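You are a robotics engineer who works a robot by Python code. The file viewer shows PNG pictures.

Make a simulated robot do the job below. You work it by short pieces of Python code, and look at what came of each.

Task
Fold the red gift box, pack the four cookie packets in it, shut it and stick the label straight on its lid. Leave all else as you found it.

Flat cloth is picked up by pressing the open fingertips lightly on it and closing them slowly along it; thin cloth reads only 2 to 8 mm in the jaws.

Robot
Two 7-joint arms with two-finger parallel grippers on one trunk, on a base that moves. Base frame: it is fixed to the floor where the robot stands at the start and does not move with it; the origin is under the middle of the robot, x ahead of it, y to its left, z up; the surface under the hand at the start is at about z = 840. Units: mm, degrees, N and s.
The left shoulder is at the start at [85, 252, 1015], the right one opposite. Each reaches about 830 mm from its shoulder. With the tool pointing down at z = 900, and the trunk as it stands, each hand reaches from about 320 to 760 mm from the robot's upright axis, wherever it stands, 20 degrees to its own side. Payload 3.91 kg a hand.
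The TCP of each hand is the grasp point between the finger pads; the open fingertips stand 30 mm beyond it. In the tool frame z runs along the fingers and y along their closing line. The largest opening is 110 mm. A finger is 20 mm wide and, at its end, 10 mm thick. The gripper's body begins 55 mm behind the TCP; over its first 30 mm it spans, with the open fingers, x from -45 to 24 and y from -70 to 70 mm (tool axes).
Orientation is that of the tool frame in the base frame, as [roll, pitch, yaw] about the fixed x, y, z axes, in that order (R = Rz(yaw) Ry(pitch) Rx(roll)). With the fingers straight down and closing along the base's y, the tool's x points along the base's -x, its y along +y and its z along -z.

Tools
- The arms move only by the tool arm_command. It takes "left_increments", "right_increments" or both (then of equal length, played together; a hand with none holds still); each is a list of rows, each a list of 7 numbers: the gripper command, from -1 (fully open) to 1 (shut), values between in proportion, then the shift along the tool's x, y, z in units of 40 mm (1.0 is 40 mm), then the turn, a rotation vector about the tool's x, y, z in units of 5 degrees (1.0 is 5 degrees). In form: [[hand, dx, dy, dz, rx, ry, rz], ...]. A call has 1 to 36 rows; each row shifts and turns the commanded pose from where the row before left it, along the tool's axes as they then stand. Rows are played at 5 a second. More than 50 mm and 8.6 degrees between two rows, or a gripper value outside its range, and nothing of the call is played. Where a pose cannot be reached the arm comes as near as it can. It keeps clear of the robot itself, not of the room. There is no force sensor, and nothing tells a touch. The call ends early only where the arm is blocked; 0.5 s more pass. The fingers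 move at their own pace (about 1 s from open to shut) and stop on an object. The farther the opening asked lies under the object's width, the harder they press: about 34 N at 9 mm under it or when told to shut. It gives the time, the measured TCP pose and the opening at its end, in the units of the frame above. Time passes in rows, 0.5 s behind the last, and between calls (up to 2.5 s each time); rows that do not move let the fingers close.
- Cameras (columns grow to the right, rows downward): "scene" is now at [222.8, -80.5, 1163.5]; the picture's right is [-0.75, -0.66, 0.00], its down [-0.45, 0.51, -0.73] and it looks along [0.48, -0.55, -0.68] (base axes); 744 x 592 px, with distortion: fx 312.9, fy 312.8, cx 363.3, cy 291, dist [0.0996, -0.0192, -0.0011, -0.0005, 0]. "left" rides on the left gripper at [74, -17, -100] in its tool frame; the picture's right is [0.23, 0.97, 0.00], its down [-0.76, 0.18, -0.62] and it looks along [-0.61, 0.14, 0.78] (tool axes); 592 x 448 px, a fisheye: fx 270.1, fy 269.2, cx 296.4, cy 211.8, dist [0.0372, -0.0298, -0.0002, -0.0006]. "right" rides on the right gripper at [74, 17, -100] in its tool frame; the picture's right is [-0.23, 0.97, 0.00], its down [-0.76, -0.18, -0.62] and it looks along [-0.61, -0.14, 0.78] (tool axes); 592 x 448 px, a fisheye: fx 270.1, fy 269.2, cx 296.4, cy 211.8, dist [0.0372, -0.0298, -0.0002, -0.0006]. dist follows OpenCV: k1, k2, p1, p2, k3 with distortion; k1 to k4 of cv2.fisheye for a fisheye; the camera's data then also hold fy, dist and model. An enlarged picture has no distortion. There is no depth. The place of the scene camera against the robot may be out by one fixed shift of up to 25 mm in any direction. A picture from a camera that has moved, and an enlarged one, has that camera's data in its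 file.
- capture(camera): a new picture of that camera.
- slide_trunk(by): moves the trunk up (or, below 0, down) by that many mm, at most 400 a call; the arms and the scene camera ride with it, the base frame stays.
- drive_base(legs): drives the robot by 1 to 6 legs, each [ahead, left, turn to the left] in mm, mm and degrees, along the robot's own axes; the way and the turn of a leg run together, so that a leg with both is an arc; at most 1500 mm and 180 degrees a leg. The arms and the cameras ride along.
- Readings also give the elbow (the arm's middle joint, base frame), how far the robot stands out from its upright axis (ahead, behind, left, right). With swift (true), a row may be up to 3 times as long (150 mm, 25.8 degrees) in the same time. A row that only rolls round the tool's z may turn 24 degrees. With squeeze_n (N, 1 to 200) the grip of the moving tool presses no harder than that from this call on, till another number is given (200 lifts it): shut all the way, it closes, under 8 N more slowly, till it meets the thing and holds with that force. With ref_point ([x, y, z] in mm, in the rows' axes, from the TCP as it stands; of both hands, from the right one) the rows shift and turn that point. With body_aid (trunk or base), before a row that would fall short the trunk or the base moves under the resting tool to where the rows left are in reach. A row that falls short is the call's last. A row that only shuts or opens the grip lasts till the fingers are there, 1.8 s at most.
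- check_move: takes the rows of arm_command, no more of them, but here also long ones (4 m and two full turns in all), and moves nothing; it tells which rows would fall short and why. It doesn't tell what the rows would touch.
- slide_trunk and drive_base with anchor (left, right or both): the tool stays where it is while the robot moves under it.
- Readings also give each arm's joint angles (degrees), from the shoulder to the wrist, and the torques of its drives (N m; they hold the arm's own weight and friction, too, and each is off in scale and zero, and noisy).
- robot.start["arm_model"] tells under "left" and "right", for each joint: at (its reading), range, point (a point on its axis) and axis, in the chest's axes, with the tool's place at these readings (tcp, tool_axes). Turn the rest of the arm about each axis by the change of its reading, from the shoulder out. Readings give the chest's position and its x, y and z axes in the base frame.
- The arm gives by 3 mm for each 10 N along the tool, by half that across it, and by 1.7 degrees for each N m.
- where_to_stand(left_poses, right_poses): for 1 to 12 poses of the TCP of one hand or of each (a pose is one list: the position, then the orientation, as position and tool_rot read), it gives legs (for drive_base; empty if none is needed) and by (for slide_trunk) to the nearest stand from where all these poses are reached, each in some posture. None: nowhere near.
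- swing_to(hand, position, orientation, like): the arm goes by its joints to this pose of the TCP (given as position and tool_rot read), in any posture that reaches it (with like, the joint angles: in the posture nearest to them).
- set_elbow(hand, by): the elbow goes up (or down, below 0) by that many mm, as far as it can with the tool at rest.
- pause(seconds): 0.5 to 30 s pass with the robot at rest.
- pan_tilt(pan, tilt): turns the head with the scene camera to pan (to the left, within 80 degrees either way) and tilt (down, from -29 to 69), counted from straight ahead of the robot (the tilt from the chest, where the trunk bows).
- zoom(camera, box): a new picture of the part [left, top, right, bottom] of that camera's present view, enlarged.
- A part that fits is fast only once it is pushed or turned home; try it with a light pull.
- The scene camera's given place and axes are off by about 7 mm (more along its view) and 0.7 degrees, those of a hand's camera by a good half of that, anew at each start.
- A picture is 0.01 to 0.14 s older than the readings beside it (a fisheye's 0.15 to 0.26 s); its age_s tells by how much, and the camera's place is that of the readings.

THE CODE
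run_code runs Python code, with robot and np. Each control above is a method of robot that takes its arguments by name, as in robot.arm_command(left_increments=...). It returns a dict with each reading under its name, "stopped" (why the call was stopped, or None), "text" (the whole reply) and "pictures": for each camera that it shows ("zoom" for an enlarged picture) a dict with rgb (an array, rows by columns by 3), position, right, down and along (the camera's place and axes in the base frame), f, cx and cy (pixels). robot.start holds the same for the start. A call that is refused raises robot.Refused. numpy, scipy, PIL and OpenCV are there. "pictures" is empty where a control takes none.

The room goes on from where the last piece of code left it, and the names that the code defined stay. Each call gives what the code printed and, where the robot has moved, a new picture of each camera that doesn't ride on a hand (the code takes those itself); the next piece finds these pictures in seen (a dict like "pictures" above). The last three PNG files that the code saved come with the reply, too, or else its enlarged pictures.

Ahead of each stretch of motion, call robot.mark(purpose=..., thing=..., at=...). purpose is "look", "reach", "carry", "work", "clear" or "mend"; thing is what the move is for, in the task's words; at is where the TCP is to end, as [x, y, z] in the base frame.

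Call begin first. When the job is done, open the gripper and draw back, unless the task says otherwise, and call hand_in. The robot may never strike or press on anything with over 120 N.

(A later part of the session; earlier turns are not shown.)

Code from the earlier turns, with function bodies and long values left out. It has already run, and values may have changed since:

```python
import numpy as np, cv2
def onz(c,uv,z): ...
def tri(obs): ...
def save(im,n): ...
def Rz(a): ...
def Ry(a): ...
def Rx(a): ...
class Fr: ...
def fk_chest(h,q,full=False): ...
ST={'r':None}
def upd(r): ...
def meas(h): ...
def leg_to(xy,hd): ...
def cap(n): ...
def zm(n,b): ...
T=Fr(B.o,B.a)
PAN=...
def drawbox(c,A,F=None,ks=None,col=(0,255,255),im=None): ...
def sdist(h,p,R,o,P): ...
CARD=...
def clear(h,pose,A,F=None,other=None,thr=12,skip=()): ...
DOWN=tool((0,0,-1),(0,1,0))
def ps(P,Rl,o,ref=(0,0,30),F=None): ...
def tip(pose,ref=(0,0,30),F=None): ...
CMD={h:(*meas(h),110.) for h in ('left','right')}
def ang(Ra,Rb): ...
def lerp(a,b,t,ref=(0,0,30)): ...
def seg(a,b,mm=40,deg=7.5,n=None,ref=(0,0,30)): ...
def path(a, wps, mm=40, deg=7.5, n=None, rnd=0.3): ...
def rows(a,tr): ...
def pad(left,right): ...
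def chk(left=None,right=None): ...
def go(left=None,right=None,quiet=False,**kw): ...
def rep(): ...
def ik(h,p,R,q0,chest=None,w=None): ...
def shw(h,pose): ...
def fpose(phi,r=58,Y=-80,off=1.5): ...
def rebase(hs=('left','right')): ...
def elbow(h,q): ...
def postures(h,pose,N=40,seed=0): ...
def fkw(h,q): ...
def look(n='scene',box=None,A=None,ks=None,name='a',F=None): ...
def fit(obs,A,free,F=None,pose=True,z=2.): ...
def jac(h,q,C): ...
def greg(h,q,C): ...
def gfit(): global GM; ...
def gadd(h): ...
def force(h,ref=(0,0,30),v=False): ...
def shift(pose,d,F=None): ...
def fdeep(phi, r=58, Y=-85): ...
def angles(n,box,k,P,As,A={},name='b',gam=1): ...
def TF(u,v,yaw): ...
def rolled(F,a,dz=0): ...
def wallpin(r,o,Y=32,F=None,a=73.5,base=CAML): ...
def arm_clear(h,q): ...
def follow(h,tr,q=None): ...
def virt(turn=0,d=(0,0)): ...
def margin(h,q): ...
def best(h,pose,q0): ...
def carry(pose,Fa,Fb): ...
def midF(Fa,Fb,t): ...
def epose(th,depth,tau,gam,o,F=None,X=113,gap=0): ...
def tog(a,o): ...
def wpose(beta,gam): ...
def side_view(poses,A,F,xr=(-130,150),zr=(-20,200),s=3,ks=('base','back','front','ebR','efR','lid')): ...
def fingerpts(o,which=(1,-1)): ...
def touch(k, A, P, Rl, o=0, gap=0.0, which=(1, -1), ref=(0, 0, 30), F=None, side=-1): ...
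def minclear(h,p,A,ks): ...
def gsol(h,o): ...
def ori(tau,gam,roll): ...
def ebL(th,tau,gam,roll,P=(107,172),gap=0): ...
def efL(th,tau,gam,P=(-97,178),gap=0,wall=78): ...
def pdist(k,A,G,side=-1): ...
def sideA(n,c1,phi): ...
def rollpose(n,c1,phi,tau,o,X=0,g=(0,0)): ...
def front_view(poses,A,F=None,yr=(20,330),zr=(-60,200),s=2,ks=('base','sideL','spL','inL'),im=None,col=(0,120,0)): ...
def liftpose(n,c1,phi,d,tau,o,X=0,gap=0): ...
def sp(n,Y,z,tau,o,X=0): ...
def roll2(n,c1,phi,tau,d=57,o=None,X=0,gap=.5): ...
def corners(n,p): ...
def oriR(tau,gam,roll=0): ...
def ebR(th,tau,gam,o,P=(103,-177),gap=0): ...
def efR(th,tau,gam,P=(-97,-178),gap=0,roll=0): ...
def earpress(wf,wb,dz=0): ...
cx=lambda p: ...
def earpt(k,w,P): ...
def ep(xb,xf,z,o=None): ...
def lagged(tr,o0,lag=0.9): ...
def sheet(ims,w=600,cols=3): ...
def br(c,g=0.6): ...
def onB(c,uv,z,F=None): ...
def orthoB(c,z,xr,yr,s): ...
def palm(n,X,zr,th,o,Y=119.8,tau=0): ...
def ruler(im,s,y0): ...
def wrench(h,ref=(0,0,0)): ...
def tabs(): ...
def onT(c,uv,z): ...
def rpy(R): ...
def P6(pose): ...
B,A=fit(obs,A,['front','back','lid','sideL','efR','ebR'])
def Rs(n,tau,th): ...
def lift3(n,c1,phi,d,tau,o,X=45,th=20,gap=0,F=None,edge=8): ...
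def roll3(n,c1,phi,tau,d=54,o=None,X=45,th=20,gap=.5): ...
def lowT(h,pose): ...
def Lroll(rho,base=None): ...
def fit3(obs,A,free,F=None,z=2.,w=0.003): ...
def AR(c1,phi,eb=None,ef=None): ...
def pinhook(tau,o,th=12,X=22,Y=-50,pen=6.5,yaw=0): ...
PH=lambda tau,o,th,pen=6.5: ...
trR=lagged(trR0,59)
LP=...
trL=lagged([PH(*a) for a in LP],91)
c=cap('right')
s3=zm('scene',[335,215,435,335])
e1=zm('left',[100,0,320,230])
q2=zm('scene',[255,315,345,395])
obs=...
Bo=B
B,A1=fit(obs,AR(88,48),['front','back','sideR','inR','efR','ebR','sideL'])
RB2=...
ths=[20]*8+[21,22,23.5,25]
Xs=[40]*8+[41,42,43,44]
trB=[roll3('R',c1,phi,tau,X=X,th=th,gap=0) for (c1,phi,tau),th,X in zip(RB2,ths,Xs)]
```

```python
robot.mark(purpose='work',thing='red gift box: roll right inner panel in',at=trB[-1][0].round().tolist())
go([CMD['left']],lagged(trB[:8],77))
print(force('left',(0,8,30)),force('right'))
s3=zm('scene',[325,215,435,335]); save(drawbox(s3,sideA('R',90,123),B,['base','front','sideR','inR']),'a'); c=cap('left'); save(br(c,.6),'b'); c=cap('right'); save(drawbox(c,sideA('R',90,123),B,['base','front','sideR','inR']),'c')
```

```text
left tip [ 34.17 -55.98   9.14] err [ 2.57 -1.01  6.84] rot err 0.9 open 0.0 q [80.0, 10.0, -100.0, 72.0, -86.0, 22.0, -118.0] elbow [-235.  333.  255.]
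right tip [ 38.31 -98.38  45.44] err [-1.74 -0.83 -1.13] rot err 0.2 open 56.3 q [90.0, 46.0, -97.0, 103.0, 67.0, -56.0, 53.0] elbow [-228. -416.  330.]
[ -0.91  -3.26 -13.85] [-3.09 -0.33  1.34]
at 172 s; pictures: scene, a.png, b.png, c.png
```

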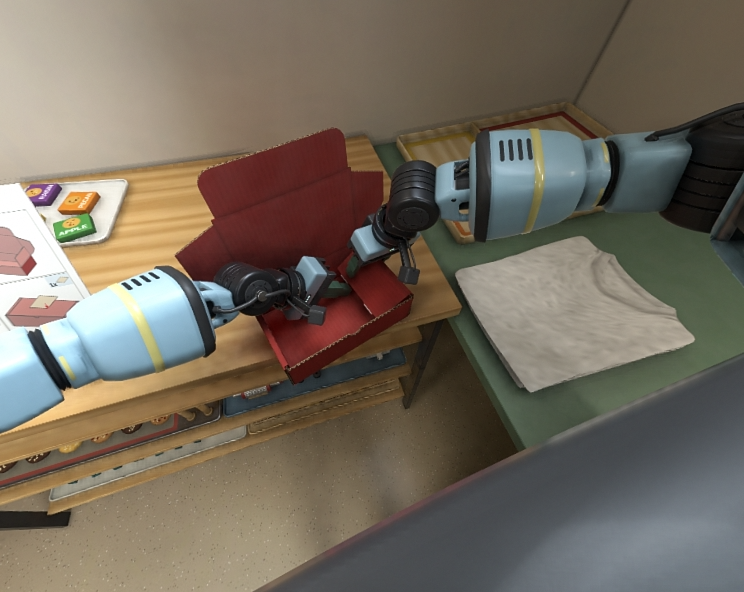

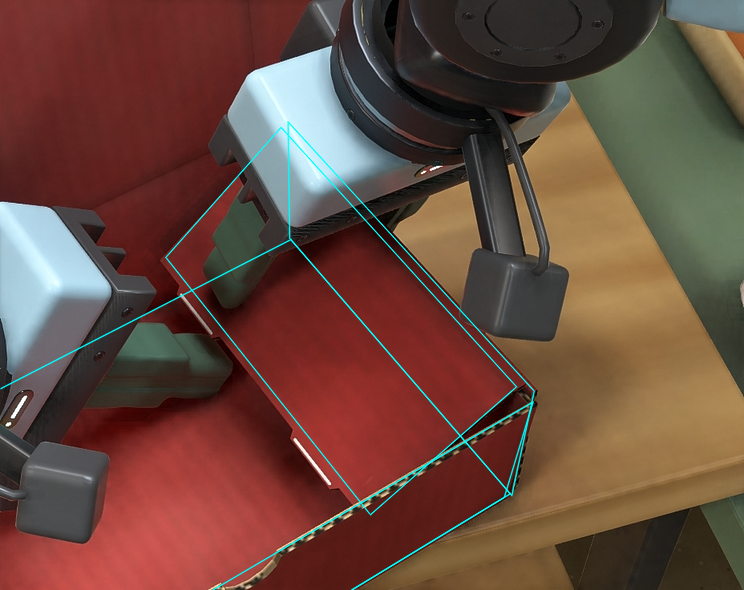

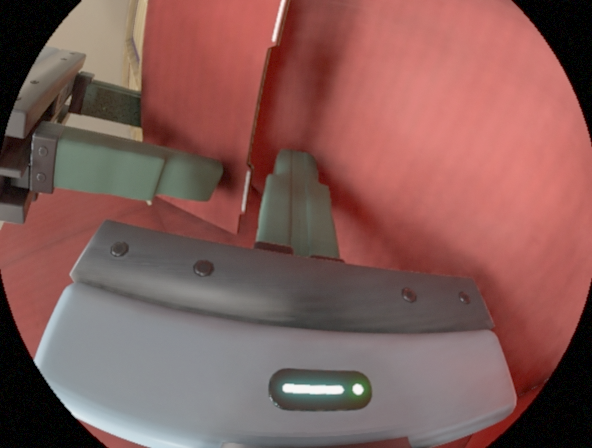

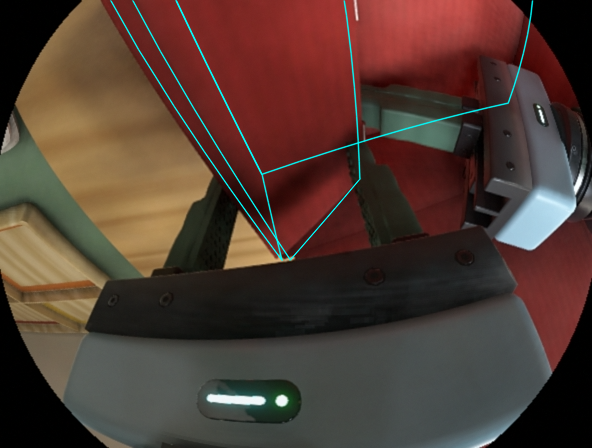

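```python
pa=palm('R',-12.5,88,27,18,115.4); pb=palm('R',-13,82,29,11,118.9,tau=-1); pc=palm('R',-13,74,29.5,10.8,119.5,tau=-2.2); pd_=palm('R',-13,62,30,10.8,119.5,tau=-2.5)
tr=lagged(trB[8:]+[pa,pb],56)+[pc,lerp(pc,pd_,.5),pd_,pd_]
robot.mark(purpose='work',thing='red gift box: press right tabs home',at=pd_[0].round().tolist())
go([CMD['left']],tr)
print(wrench('right')[:2],'rail',tip(meas('right'),(22,0,-55)))
def tabsR():
    t1=zm('right',[225,0,290,65]); t2=zm('right',[265,110,320,165])
    i1=ruler(orthoB(t1,2.35,(-45,-20),(-121,-108),30),30,-45); i2=ruler(orthoB(t2,2.35,(20,45),(-121,-108),30),30,20)
    save(np.hstack([i1,i2]),'a'); print(B.l(t1['position']))
tabsR(); e1=zm('right',[212,205,362,300]); save(br(e1,.45),'b'); e1=zm('left',[150,0,330,200]); save(br(e1,.6),'c')
```

```text
left tip [ 34.75 -54.12   8.58] err [2.93 0.88 6.24] rot err 1.2 open 0.0 q [80.0, 10.0, -100.0, 72.0, -86.0, 22.0, -118.0] elbow [-239.  333.  252.]
right tip [  46.54 -120.47   13.6 ] err [-3.67  2.01 13.19] rot err 1.4 open 12.9 q [85.0, 45.0, -99.0, 104.0, 42.0, -57.0, 65.0] elbow [-233. -416.  309.]
(array([  7.9 ,   2.25, -22.29]), array([-1.05,  0.39, -0.54])) rail [ -14.9  -118.85   76.3 ]
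[-78.68 -99.45  88.76]
at 174 s; pictures: scene, a.png, b.png, c.png
```

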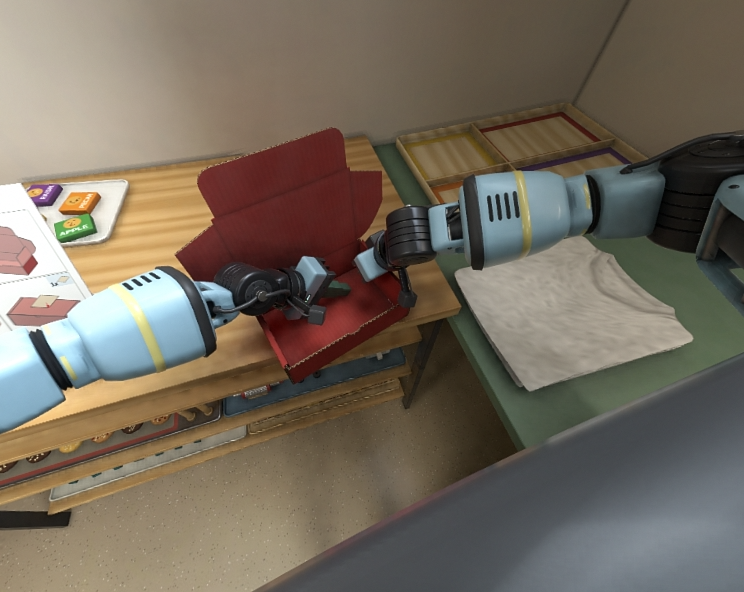

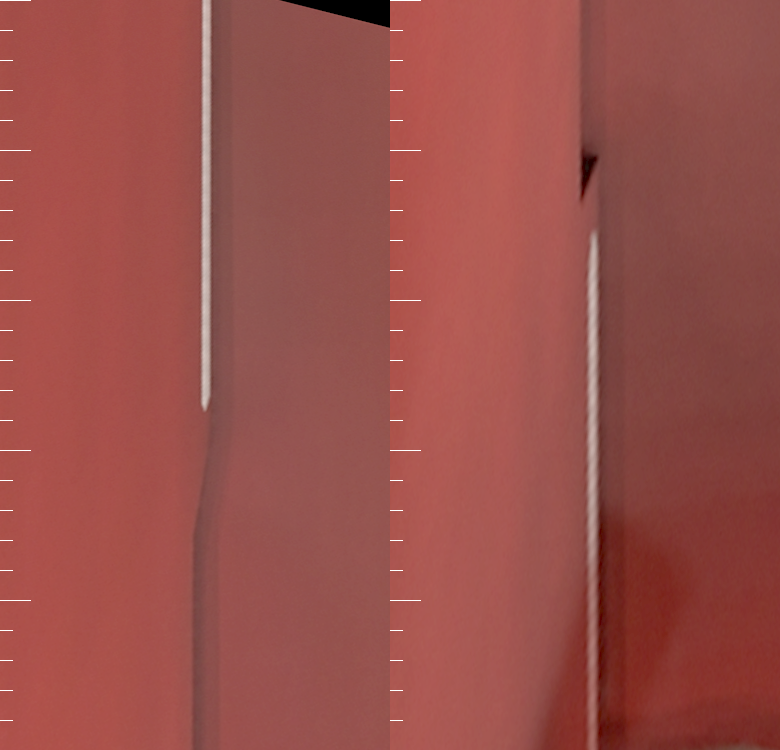

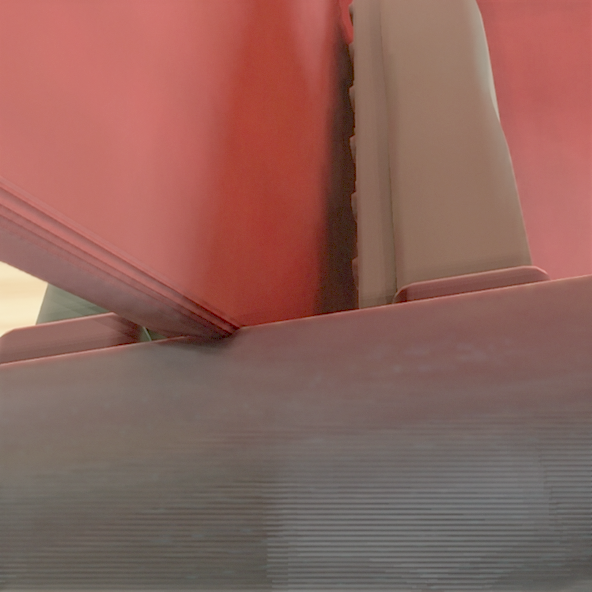

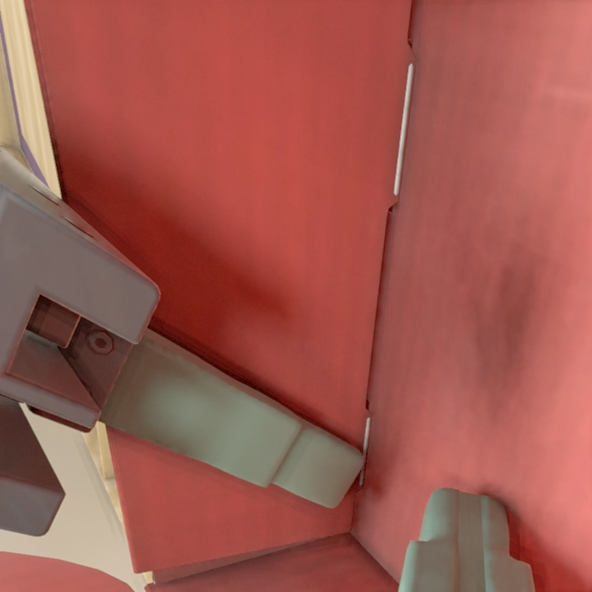

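```python
pe=palm('R',-13,78,29.5,6,120.5,tau=-2)
go([CMD['left']],[tog(lerp(pd_,pe,.6),10.8),pe,pe,pe])
print(wrench('right')[:2],'rail',tip(meas('right'),(22,0,-55)))
tabsR(); e1=zm('right',[212,205,362,300]); save(br(e1,.45),'b'); e1=zm('left',[150,0,330,200]); save(br(e1,.6),'c')
```

```text
left tip [ 34.79 -55.89   8.84] err [ 3.08 -0.93  6.54] rot err 1.0 open 0.0 q [81.0, 10.0, -100.0, 72.0, -87.0, 22.0, -117.0] elbow [-234.  334.  261.]
right tip [  46.39 -123.12   12.09] err [-3.16 -0.18 -3.68] rot err 1.1 open 9.4 q [87.0, 46.0, -101.0, 105.0, 44.0, -57.0, 65.0] elbow [-229. -415.  313.]
(array([ 1.98, -0.51,  4.85]), array([-0.8 , -0.03, -0.29])) rail [ -14.17 -121.59   75.65]
[ -77.23 -100.9    90.23]
at 175 s; pictures: scene, a.png, b.png, c.png
```

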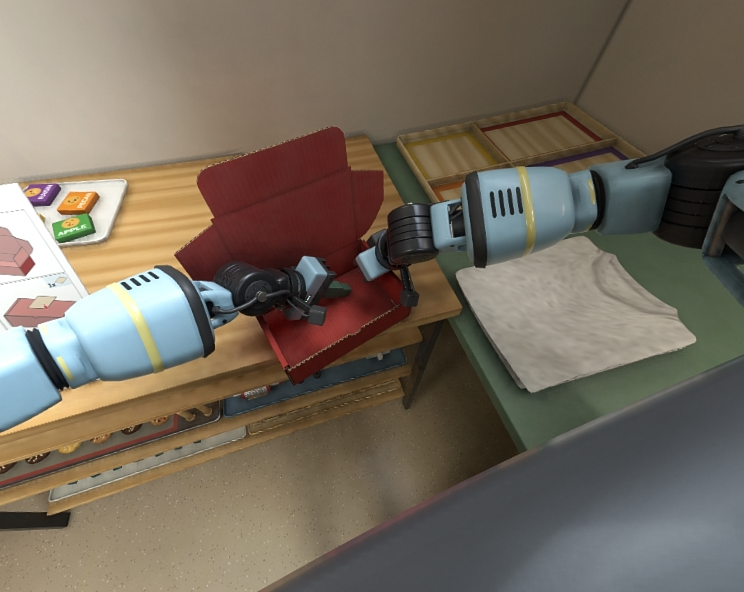

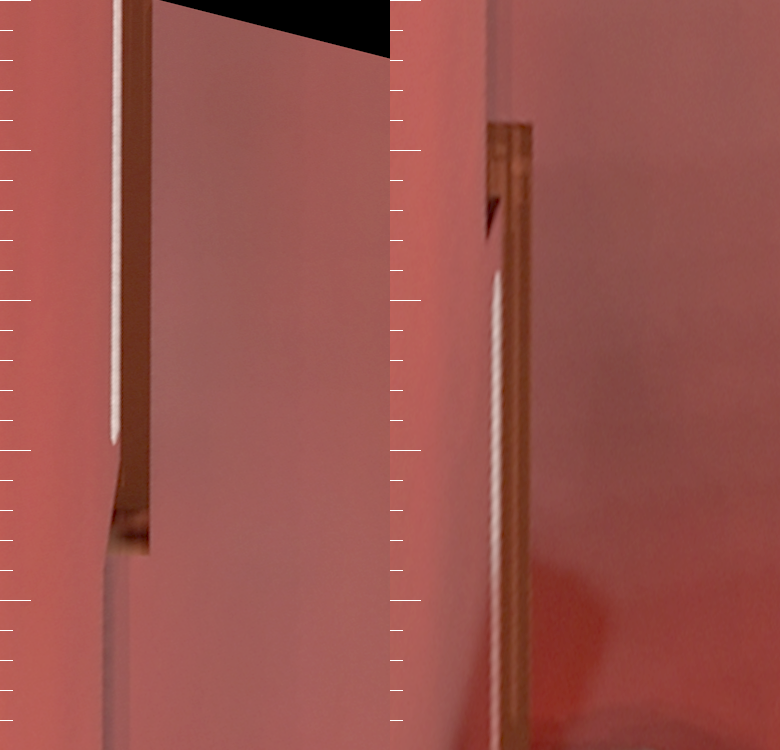

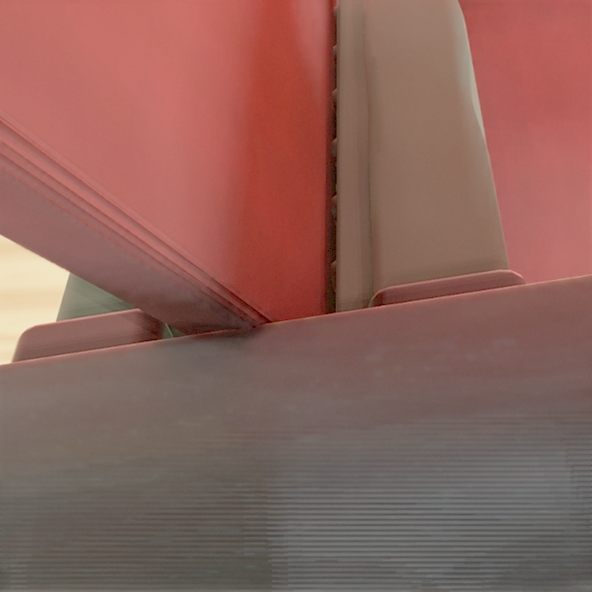

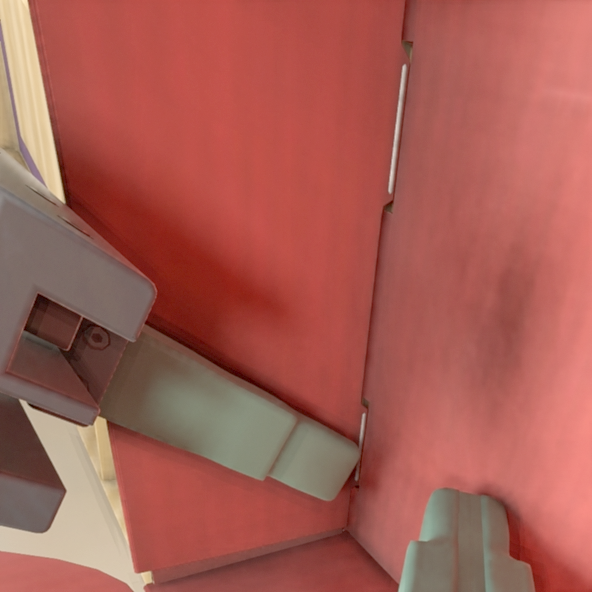

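```python
pf=palm('R',-13,70,29.5,6,121,tau=-2.5); pg=palm('R',-13,61,30.5,10.3,121.3,tau=-3)
go([CMD['left']],[pf,tog(lerp(pf,pg,.5),6),pg,pg,pg])
print(wrench('right')[:2],'rail',tip(meas('right'),(22,0,-55)))
tabsR(); e1=zm('right',[212,205,362,300]); save(br(e1,.45),'b'); e1=zm('left',[150,0,330,200]); save(br(e1,.6),'c')
```

```text
left tip [ 34.69 -55.92   8.68] err [ 2.98 -0.93  6.34] rot err 1.1 open 0.0 q [81.0, 10.0, -100.0, 72.0, -87.0, 22.0, -118.0] elbow [-237.  333.  256.]
right tip [  47.21 -123.92   11.58] err [-3.07  1.26 11.84] rot err 1.6 open 11.2 q [86.0, 45.0, -100.0, 104.0, 42.0, -57.0, 65.0] elbow [-231. -412.  312.]
(array([  8.78,   4.56, -24.35]), array([-1.03, -0.07, -0.72])) rail [ -13.67 -121.17   74.79]
[ -78.22 -100.99   88.  ]
at 176 s; pictures: scene, a.png, b.png, c.png
```

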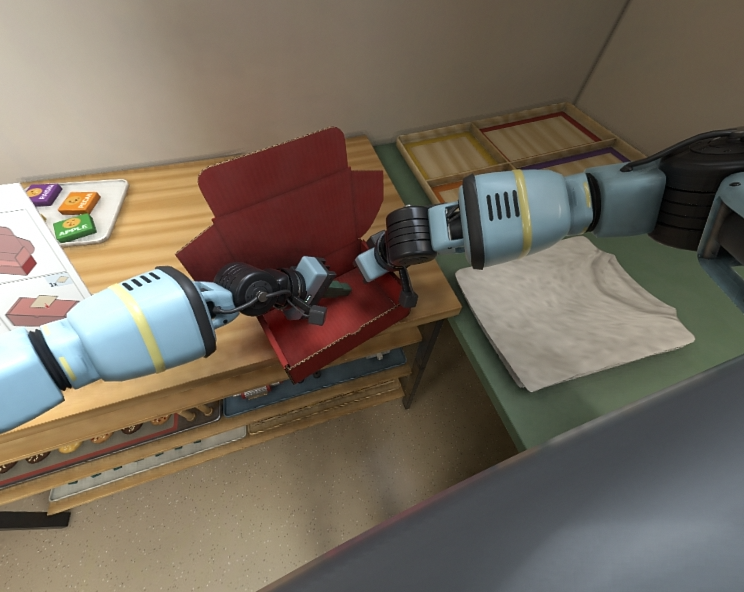

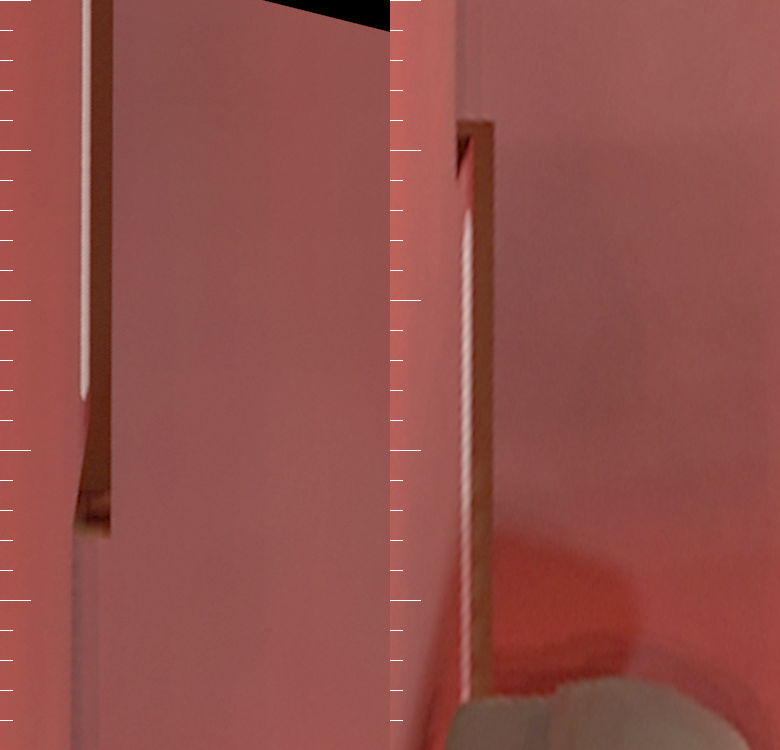

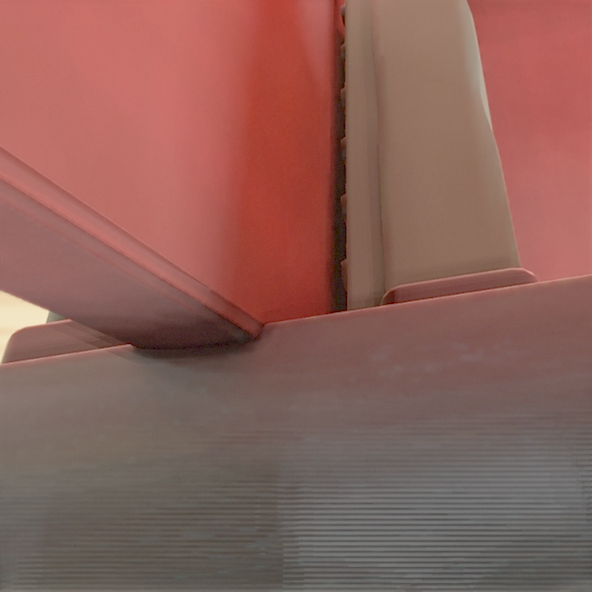

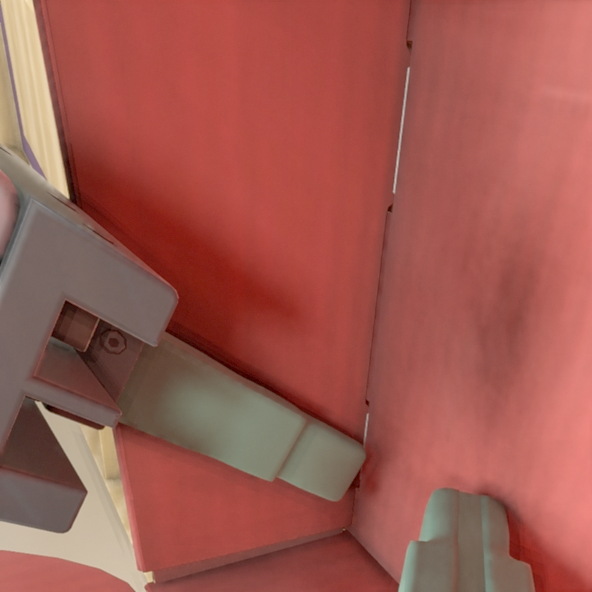

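```python
A.update(sideR=90,spR=90,inR=90,efR=90,ebR=90,spL=90,inL=90,sideL=90,dustL=0,dustR=0,tuck=0)
B2=TF(-28,35,0)
Rg=palm('R',-13,72,29,6,121.3,tau=-1)
ts=(1-np.cos(np.linspace(0,np.pi,8)[1:]))/2
FS=[B]*4+[midF(B,B2,t) for t in ts]
trR=[lerp(pg,Rg,.5),Rg,Rg,Rg]+[carry(Rg,B,F) for F in FS[4:]]
l0=CMD['left']; l1=shift(l0,[-8,22,95]); l2=ps([-95,150,215],Rz(-12)@Ry(-22)@Rx(-8)@DOWN,60,F=T)
trL=path(l0,[l1,l2],mm=30,deg=7.5,n=11)
for a,b,F in zip(trL,trR,FS): print(tip(a,F=T).round(),clear('left',a,A,F,other=b,thr=12))
r=chk(trL,trR)
```

```text
[-35. -64.  31.] ['back/hous:9', 'lid/hous:9', 'HAND/F-:30']
[-39. -58.  59.] ['HAND/f-:22']
[-44. -48.  86.] ['HAND/f-:24']
[-50. -28. 107.] []
[-56.  -5. 124.] []
[-63.  21. 139.] []
[-69.  46. 154.] []
[-76.  72. 169.] []
[-82.  98. 184.] []
[-88. 124. 200.] []
[-95. 150. 215.] []
11 rows: every row is in reach
at 176 s; pictures: scene
```

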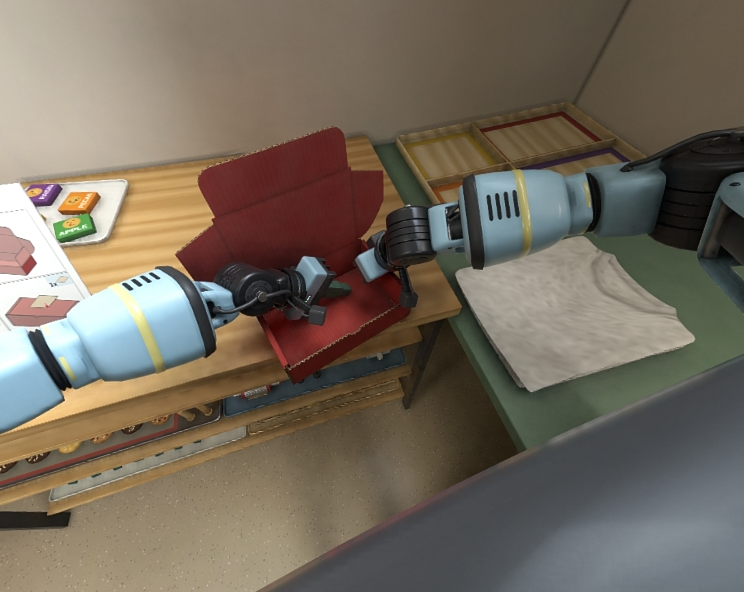

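```python
def stand(u,v,hd):
    r=ST['r']; x,y,h=r['robot x, y, heading']; d=np.array([u,v])-T.l([x,y,0])[:2]; return virt(T.a+hd-h,d)
def elb(h,q):
    r=ST['r']; C=np.array(r['chest axes']).T; c=np.array(r['chest position']); return T.l((fk_chest(h,q,True)[2]@C.T+c)[3])
PKT={'apple':(292,458,16,65),'pecan':(380,463,-12,56),'yellow':(322,556,3,56),'raisin':(431,547,-9,57)}
def pgrasp(k,th=25,z=9,o=None):
    u,v,a,w=PKT[k]; return ps([u,v,z],Rz(a)@Ry(-th)@DOWN,o or w+16,ref=(0,0,24),F=T)
r_keep=ST['r']
for st in ((-385,330,-50),(-385,380,-60),(-385,300,-65)):
    ST['r']=r_keep; ST['r']=stand(*st); print(st)
    for k in ('apple','raisin'):
        for th in (15,28):
            p=pgrasp(k,th,z=12); o=postures('left',p,N=24)
            L=sorted([(round(elb('left',q)[2]),round(arm_clear('left',q)),round(m)) for m,q in o if q[0]>30 and abs(q[2])<147])
            print(' ',k,th,round(shw('left',p)),L[::max(1,len(L)//6)])
    p=ps([-30,35,12],Ry(-20)@DOWN,70,F=T); print('  box',round(shw('left',p)),best('left',p,np.array(r_keep['left_joint angles']))[0].round())
ST['r']=r_keep
```

```text
(-385, 330, -50)
  apple 15 450 [(92, -55, 0), (92, -55, 0), (95, -53, 11), (103, -51, 13), (121, -56, 17), (215, -40, 15), (267, -30, 16), (372, 38, 42), (373, 39, 42), (379, 25, 24), (495, 84, 0)]
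  apple 28 419 [(78, -59, 0), (78, -59, 0), (86, -57, 20), (96, -58, 17), (189, -51, 8), (340, -21, 16), (369, 22, 28), (371, 23, 35), (470, 44, 2), (480, 47, 0)]
  raisin 15 583 [(176, -58, 26), (178, -57, 0), (181, -57, 28), (181, -50, 26), (184, -50, 0), (197, -50, 29), (242, -53, 37), (247, -50, 33), (319, 12, 35), (346, 29, 10), (399, 73, 10)]
  raisin 28 548 [(138, -59, 33), (164, -58, 0), (198, -58, 39), (216, -59, 42), (238, -57, 22), (327, 16, 31), (369, 45, 29), (439, 102, 0)]
  box 479 [ 101.   11. -117.   94. -109.   77.  -40.]
(-385, 380, -60)
  apple 15 431 [(86, -60, 0), (87, -59, 9), (152, -60, 20), (281, -26, 22), (406, 69, 37), (423, 77, 37)]
  apple 28 401 [(80, -59, 20), (113, -56, 14), (186, -53, 12), (339, -20, 21), (399, 47, 30), (408, 49, 28), (412, 51, 30), (467, 46, 6), (478, 50, 0)]
  raisin 15 561 [(163, -41, 23), (165, -41, 0), (188, -40, 27), (235, -41, 35), (265, -26, 40), (332, 25, 31), (398, 72, 52), (399, 73, 15), (425, 92, 0)]
  raisin 28 526 [(123, -52, 30), (152, -48, 0), (199, -49, 38), (209, -49, 39), (264, -34, 27), (332, 25, 28), (421, 89, 47), (461, 111, 4)]
  box 487 [ 101.   17. -117.   92. -108.   77.  -38.]
(-385, 300, -65)
  apple 15 424 [(93, -44, 11), (211, 19, 31), (219, 19, 33), (254, 23, 36), (384, 66, 25), (467, 77, 35), (481, 83, 35), (482, 84, 35), (514, 99, 18)]
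  apple 28 392 [(111, -25, 25), (175, 3, 27), (324, 21, 23), (351, 29, 22), (457, 47, 20), (459, 48, 28), (463, 49, 28), (486, 65, 4)]
  raisin 15 574 [(178, -52, 24), (192, -53, 26), (242, -39, 35), (284, -7, 33), (331, 28, 26), (378, 57, 0), (406, 78, 33), (430, 94, 6)]
  raisin 28 542 [(169, -50, 0), (190, -51, 34), (217, -52, 37), (301, 5, 26), (338, 33, 23), (447, 101, 19)]
  box 394 [  99.   33. -116.  115. -117.   84.  -26.]
at 176 s; pictures: none, as the robot has not moved
```

```python
def RF():
    x,y,h=ST['r']['robot x, y, heading']; return Fr([x,y,T.o[2]],h)
l2=ps([-110,150,200],Rz(8)@Ry(-18)@Rx(-14)@DOWN,50,F=T)
l3=ps([390,400,335],Rz(55)@Ry(-38)@DOWN,80,F=RF())
trL=path(l0,[l1,l2,l3],mm=34,deg=8)
print(len(trL))
for i,(a,(q,e)) in enumerate(zip(trL,follow('left',trL))):
    j=min(i,len(trR)-1); print(tip(a,F=T).round(),q.round().astype(int).tolist(),elb('left',q).round(),clear('left',a,A,FS[j],other=trR[j],thr=12))
r=chk(trL,trR)
```

```text
19
[-36. -63.  35.] [85, 12, -101, 78, -90, 23, -111] [-232.  349.  278.] ['back/hous:9', 'lid/hous:9', 'HAND/F-:29']
[-41. -57.  68.] [89, 15, -101, 84, -92, 25, -104] [-229.  364.  300.] ['HAND/f-:19']
[-48. -40.  95.] [93, 18, -101, 90, -96, 28, -98] [-228.  383.  325.] ['HAND/f-:32']
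[-57. -14. 115.] [98, 21, -102, 97, -99, 32, -93] [-230.  402.  351.] []
[-66.  15. 131.] [102, 25, -104, 102, -101, 38, -90] [-235.  420.  376.] []
[-76.  45. 146.] [107, 27, -105, 107, -102, 43, -89] [-243.  435.  400.] []
[-86.  75. 162.] [111, 30, -106, 112, -101, 49, -89] [-252.  449.  422.] []
[-95. 105. 177.] [115, 33, -107, 116, -101, 54, -89] [-263.  462.  442.] []
[-105.  136.  192.] [119, 36, -107, 120, -101, 59, -88] [-276.  475.  460.] []
[-113.  167.  207.] [123, 39, -108, 124, -101, 64, -85] [-291.  489.  474.] []
[-122.  199.  221.] [126, 42, -109, 127, -101, 68, -82] [-307.  503.  485.] []
[-130.  231.  236.] [129, 45, -110, 130, -100, 73, -79] [-325.  516.  493.] []
[-138.  263.  250.] [132, 48, -110, 132, -100, 78, -76] [-343.  529.  499.] []
[-146.  295.  264.] [135, 52, -111, 133, -100, 82, -73] [-361.  540.  503.] []
[-154.  327.  278.] [138, 55, -112, 134, -99, 87, -71] [-379.  551.  504.] []
[-162.  360.  292.] [141, 58, -112, 135, -99, 92, -70] [-396.  561.  504.] []
[-170.  392.  307.] [143, 61, -113, 134, -99, 97, -69] [-413.  569.  502.] []
[-178.  424.  321.] [146, 63, -114, 134, -100, 102, -68] [-428.  577.  498.] []
[-186.  457.  335.] [148, 66, -115, 132, -102, 107, -68] [-442.  583.  493.] []
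19 rows: every row is in reach
at 176 s; pictures: scene
```

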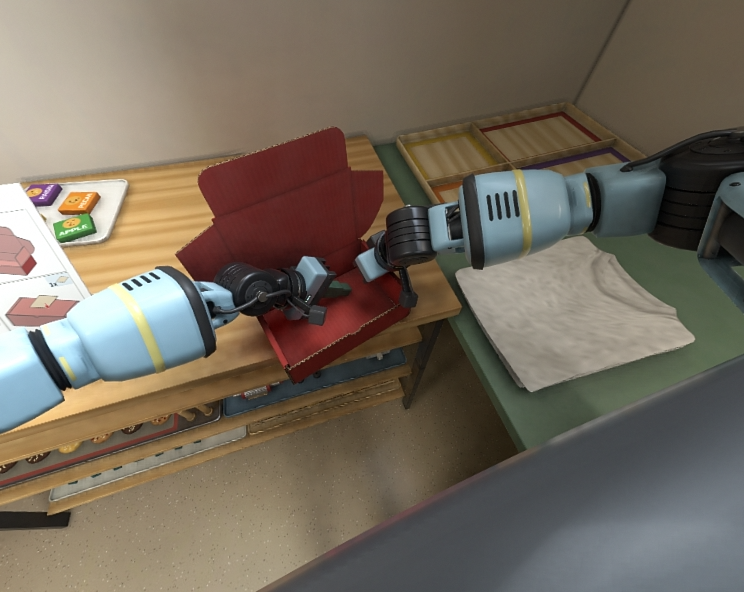

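```python
Rg2=trR[-1]; Rup=carry(palm('R',-13,88,28,30,121.3),B,B2)
trR2=trR+[Rg2,tog(Rg2,16),tog(Rg2,25)]+seg(tog(Rg2,25),Rup,n=3)
robot.mark(purpose='carry',thing='red gift box: slide it fully onto the table',at=Rg2[0].round().tolist())
go(trL,trR2)
Bo=B; B=B2
e1=zm('right',[192,0,362,300]); save(br(e1,.5),'a'); s1=look('scene',[170,110,420,370],A,['base','front','back','lid','tuck','sideL','sideR','dustL','dustR'],name='b'); c=cap('left'); save(br(c,.8),'c')
```

```text
left tip [ 35.75 493.62 335.83] err [-0.33 -0.16  0.86] rot err 0.1 open 80.0 q [152.0, 65.0, -119.0, 133.0, -101.0, 106.0, -68.0] elbow [-442.  582.  504.]
right tip [ 73.51 -87.01  23.91] err [-1.77 -1.56 -0.31] rot err 0.2 open 30.4 q [86.0, 35.0, -96.0, 99.0, 44.0, -70.0, 81.0] elbow [-201. -363.  301.]
at 181 s; pictures: scene, a.png, b.png, c.png
```

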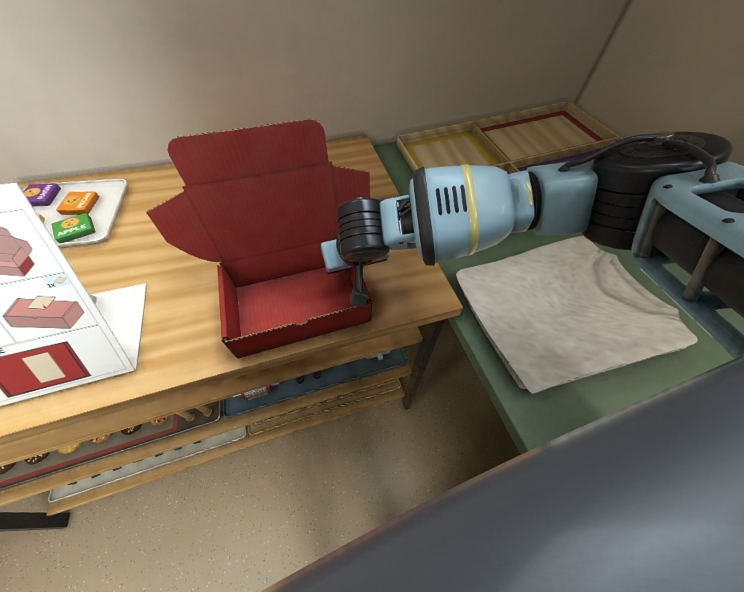

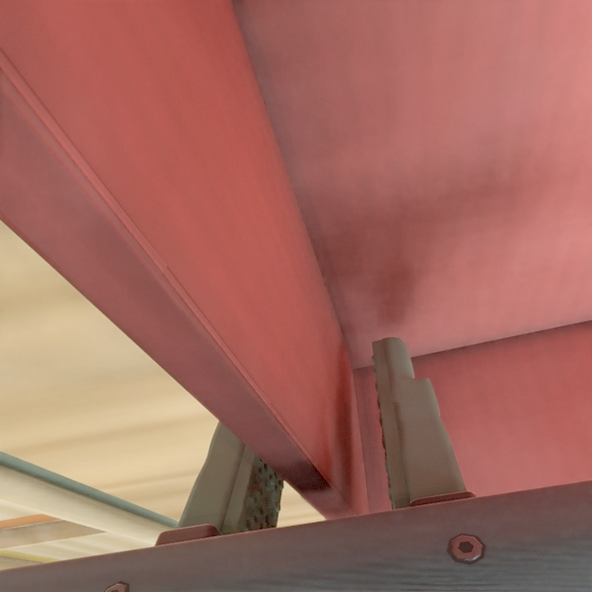

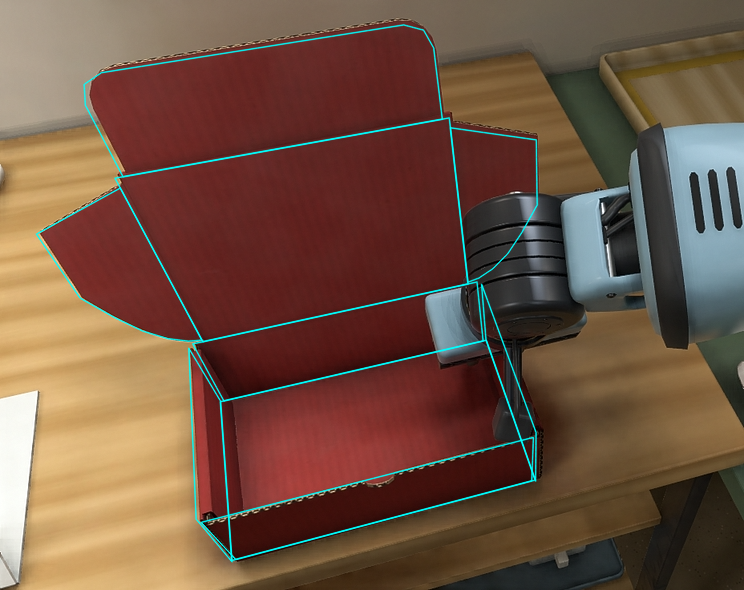

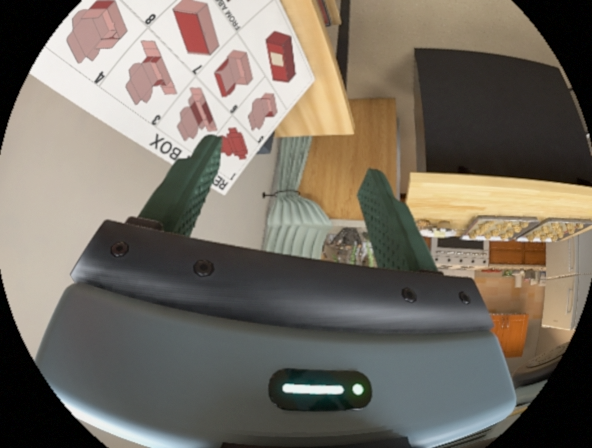

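```python
LF1=c
f1=zm('left',[330,20,592,260]); save(br(f1,.7),'a'); f2=zm('left',[230,60,400,240]); save(br(f2,.8),'b')
def onF(c,uv,z): return T.l(onz(c,uv,z))
print('cam',T.l(c['position']))
print('counter foot',onF(c,[(415,48),(560,70)],0))
for z in (840,900): print(z,'counter top',onF(c,[(410,173),(408,215),(590,187)],z))
print('table corner',onF(c,[(353,133),(280,135)],840),'leg foot',onF(c,[(345,60)],0))
```

```text
cam [-239.65  328.62  395.66]
counter foot [[ -384.94  1385.4   -840.6 ]
 [-1357.88  1399.53  -840.6 ]]
840 counter top [[ -298.45  1222.12    -0.6 ]
 [ -327.54  1781.43    -0.6 ]
 [-1105.06  1216.98    -0.6 ]]
900 counter top [[-289.55 1086.83   59.4 ]
 [-314.23 1561.45   59.4 ]
 [-974.02 1082.47   59.4 ]]
table corner [[-129.5   960.35   -0.6 ]
 [  84.56  955.23   -0.6 ]] leg foot [[  24.99 1460.19 -840.6 ]]
at 181 s; pictures: a.png, b.png
```

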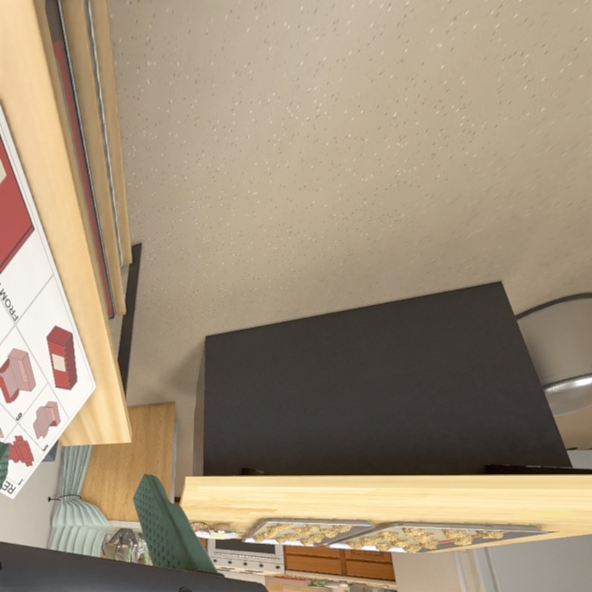

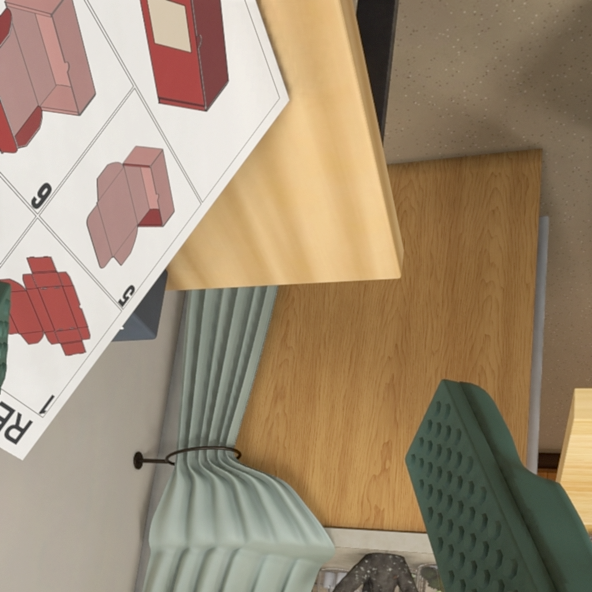

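```python
r0=CMD['right']; r1=tog(shift(r0,[-16,0,92]),40); r2=ps([350,-265,230],Rz(50)@Ry(-15)@DOWN,40,F=RF())
trR=path(r0,[r1,r2],mm=36,deg=8,rnd=.3)
for a in trR: print(tip(a).round(),clear('right',a,A,thr=9))
leg=leg_to(T.w([-385,290,0]),T.a-62); print(leg)
F0=RF(); 
for t in np.linspace(0,1,7):
    th=np.radians(leg[2]*t); V=np.array([[np.sin(th),-(1-np.cos(th))],[1-np.cos(th),np.sin(th)]])/np.radians(leg[2]); d=V@np.array(leg[:2])
    F=Fr(F0.w([*d,0]),F0.a+leg[2]*t); pl=carry(CMD['left'],F0,F); pr=carry(r2,F0,F); e=T.l(F.w(F0.l(ST['r']['left_elbow'])))
    print(T.l(F.o).round(),tip(pl,F=T).round(),round(min(sdist('left',*pl,T.w(CARD)).values())),clear('left',pl,A,thr=40),'elbow',e.round(),'R',tip(pr,F=T).round())
```

```text
[  42. -121.   58.] []
[  36. -121.   91.] []
[  20. -131.  118.] []
[  -2. -146.  138.] []
[ -25. -162.  154.] []
[ -48. -179.  169.] []
[ -71. -195.  185.] []
[ -94. -212.  200.] []
[-117. -228.  215.] []
[-140. -244.  230.] []
[9.199353178007211, 325.57998489279345, -67.0]
[-539.   24.    0.] [-186.  457.  335.] 214 [] elbow [-442.  582.  504.] R [-168. -209.  230.]
[-537.   78.    0.] [-106.  434.  335.] 149 [] elbow [-333.  606.  504.] R [-218. -223.  230.]
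[-525.  131.    0.] [-33. 397. 335.] 98 [] elbow [-223.  609.  504.] R [-270. -226.  230.]
[-502.  180.    0.] [ 31. 346. 335.] 70 [] elbow [-113.  591.  504.] R [-321. -220.  230.]
[-471.  224.    0.] [ 85. 283. 335.] 67 [] elbow [ -9. 552. 504.] R [-370. -203.  230.]
[-431.  261.    0.] [125. 212. 335.] 98 [] elbow [ 85. 494. 504.] R [-415. -177.  230.]
[-385.  290.    0.] [151. 133. 335.] 164 [] elbow [166. 418. 504.] R [-455. -143.  230.]
at 181 s; pictures: none, as the robot has not moved
```

```python
robot.mark(purpose='clear',thing='red gift box',at=r2[0].round().tolist())
go([CMD['left']],trR,quiet=True)
robot.mark(purpose='reach',thing='cookie packets',at=pgrasp('apple')[0].round().tolist())
r=upd(robot.drive_base(legs=[leg])); print(r['stopped'],r['robot x, y, heading'],T.l([*r['robot x, y, heading'][:2],0]),r['stands out']); rebase(); rep()
r=upd(robot.pan_tilt(pan=45,tilt=35))
c=cap('left'); save(br(c,.8),'a'); LF2=c
```

```text
None [166.4, 16.5, -77.0] [-386.05  294.5  -840.6 ] [437.0, 280.0, 615.0, 634.0]
left tip [173.63 101.56 335.86] err [0. 0. 0.] rot err 0.0 open 80.0 q [152.0, 65.0, -119.0, 132.0, -101.0, 105.0, -68.0] elbow [158. 427. 505.]
right tip [-431.66 -175.58  229.01] err [0. 0. 0.] rot err 0.0 open 39.7 q [106.0, 75.0, -82.0, 136.0, 95.0, -82.0, 11.0] elbow [-822.  -98.  402.]
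at 189 s; pictures: scene, a.png
```

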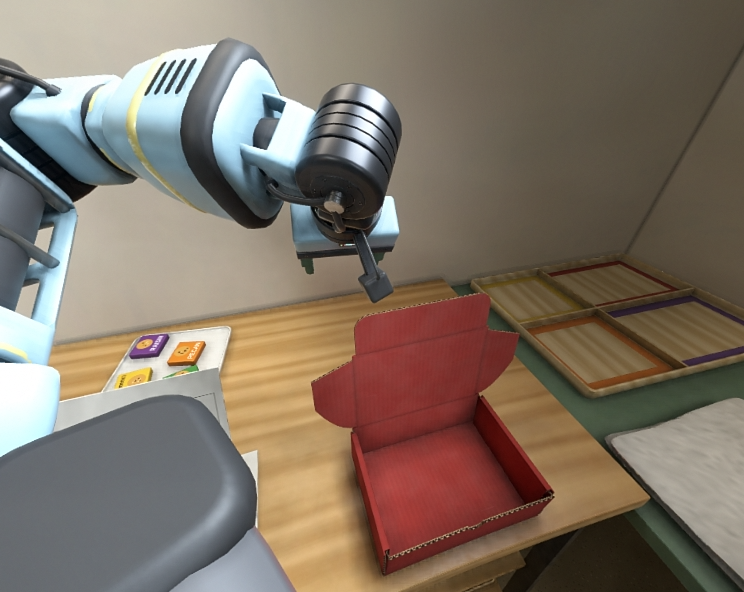

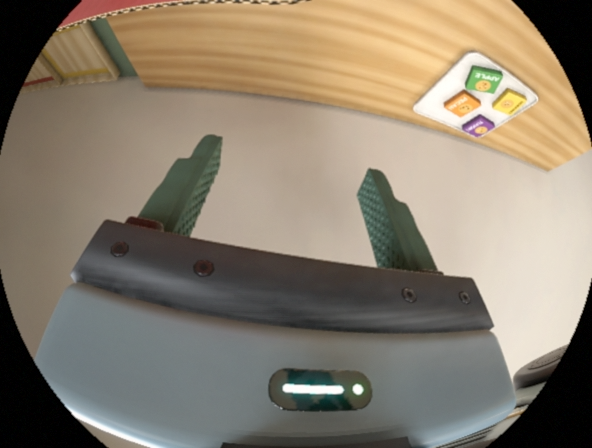

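```python
tl=zm('left',[440,50,545,145]); ts_=zm('scene',[110,320,230,395]); sb=zm('scene',[300,280,570,585])
save(tl['rgb'],'a'); save(ts_['rgb'],'b'); save(drawbox(sb,A,B,['base','front','back','lid','sideL','sideR']),'c')
print(T.l(tl['position']),T.l(ts_['position']))
```

```text
[ 10.24 138.03 396.26] [-240.79  216.1   567.48]
at 189 s; pictures: a.png, b.png, c.png
```

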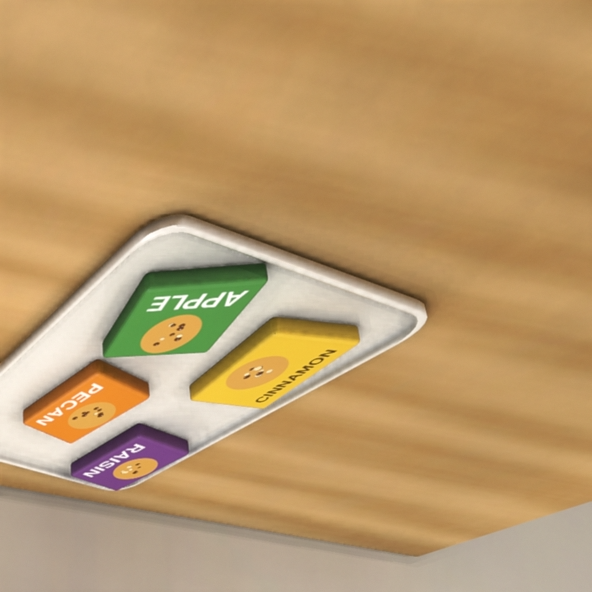

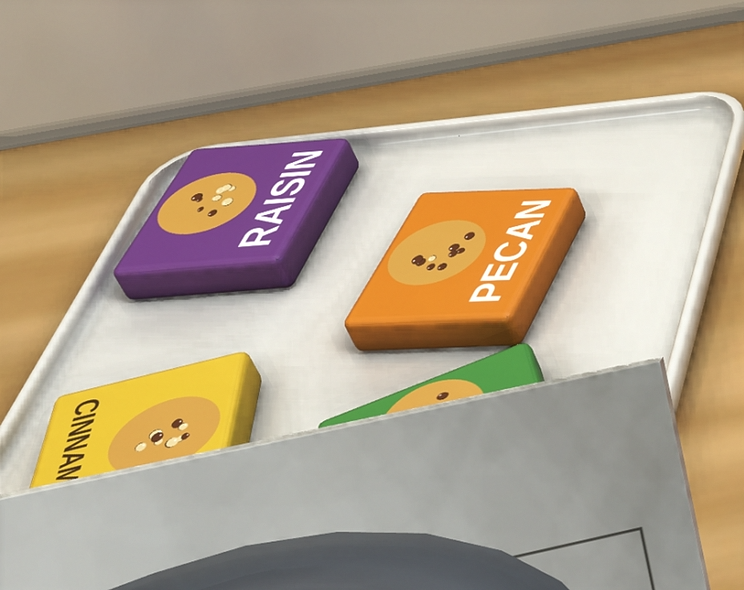

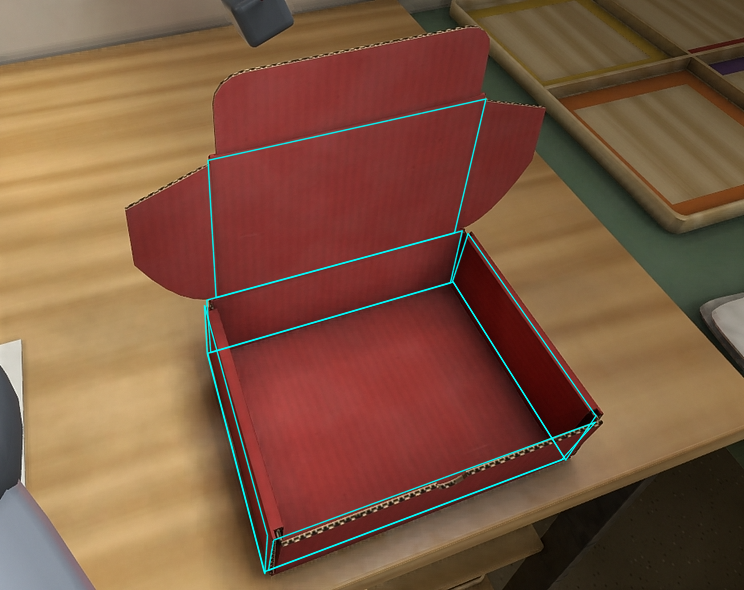

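```python
for k,a,b in (('pecan',(95,415),(436,254)),('raisin',(136,468),(207,204)),('cinn',(258,373),(164,435))):
    p,e=tri([(tl,a),(ts_,b)]); print(k,T.l(p),e)
def rect(c,uv,z):
    P=onT(c,uv,z)[:,:2]; d=np.roll(P,-1,0)-P; a=np.degrees(np.arctan2(d[:,1],d[:,0])); return P.mean(0).round(1),np.linalg.norm(d,axis=1).round(1),((a+45)%90-45).round(1)
for z in (21,24):
    print(z,'S pecan',rect(ts_,[(420,192),(573,188),(514,319),(343,323)],z)); print(z,'S raisin',rect(ts_,[(193,148),(346,139),(281,260),(113,273)],z))
    print(z,'L apple',rect(tl,[(144,289),(268,277),(208,352),(102,358)],z)); print(z,'L cinn',rect(tl,[(276,333),(361,341),(264,409),(189,400)],z)); print(z,'L pecan',rect(tl,[(105,376),(150,398),(73,444),(22,424)],z))
print('tray rim',onT(tl,[(178,216),(428,312)],12),onT(ts_,[(735,95),(165,160)],12))
print(onT(ts_,[(343,323),(514,319)],22),onT(ts_,[(356,350),(520,346)],3))
```

```text
pecan [383.2  472.88  29.19] [0.9, 0.9]
raisin [437.24 558.48  26.34] [0.6, 0.6]
cinn [324.28 546.15  25.9 ] [0.7, 0.7]
21 S pecan (array([388.9, 466.8]), array([56. , 64.6, 58.5, 64.2]), array([-14.4, -11.1, -14.8, -13.3]))
21 S raisin (array([440.7, 551.8]), array([56.1, 63.6, 56.9, 64.9]), array([-11.5,  -9. , -10.2,  -9.8]))
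21 L apple (array([303.2, 463.7]), array([64.7, 58.1, 65.5, 56.7]), array([18.7, 19.2, 17.5, 18.5]))
21 L cinn (array([328. , 559.3]), array([54.8, 65.2, 58. , 63.9]), array([5.5, 5.8, 4.1, 3. ]))
21 L pecan (array([391.6, 471.7]), array([49.6, 63.3, 58.1, 65.5]), array([-14.2, -12.5, -12.4, -20. ]))
24 S pecan (array([385.5, 465.4]), array([55.7, 64.3, 58.2, 63.8]), array([-14.4, -11.1, -14.8, -13.3]))
24 S raisin (array([437., 550.]), array([55.8, 63.2, 56.6, 64.5]), array([-11.5,  -9. , -10.2,  -9.8]))
24 L apple (array([300.9, 461.1]), array([64.2, 57.6, 64.9, 56.3]), array([18.7, 19.2, 17.5, 18.5]))
24 L cinn (array([325.5, 555.9]), array([54.4, 64.7, 57.6, 63.4]), array([5.5, 5.8, 4.1, 3. ]))
24 L pecan (array([388.6, 469.1]), array([49.2, 62.8, 57.7, 65. ]), array([-14.2, -12.5, -12.4, -20. ]))
tray rim [[249.03 410.15  12.  ]
 [274.23 606.1   12.  ]] [[462.18 380.4   12.  ]
 [485.45 588.63  12.  ]]
[[363.81 501.36  22.  ]
 [348.93 444.91  22.  ]] [[369.73 504.42   3.  ]
 [355.23 449.17   3.  ]]
at 189 s; pictures: none, as the robot has not moved
```

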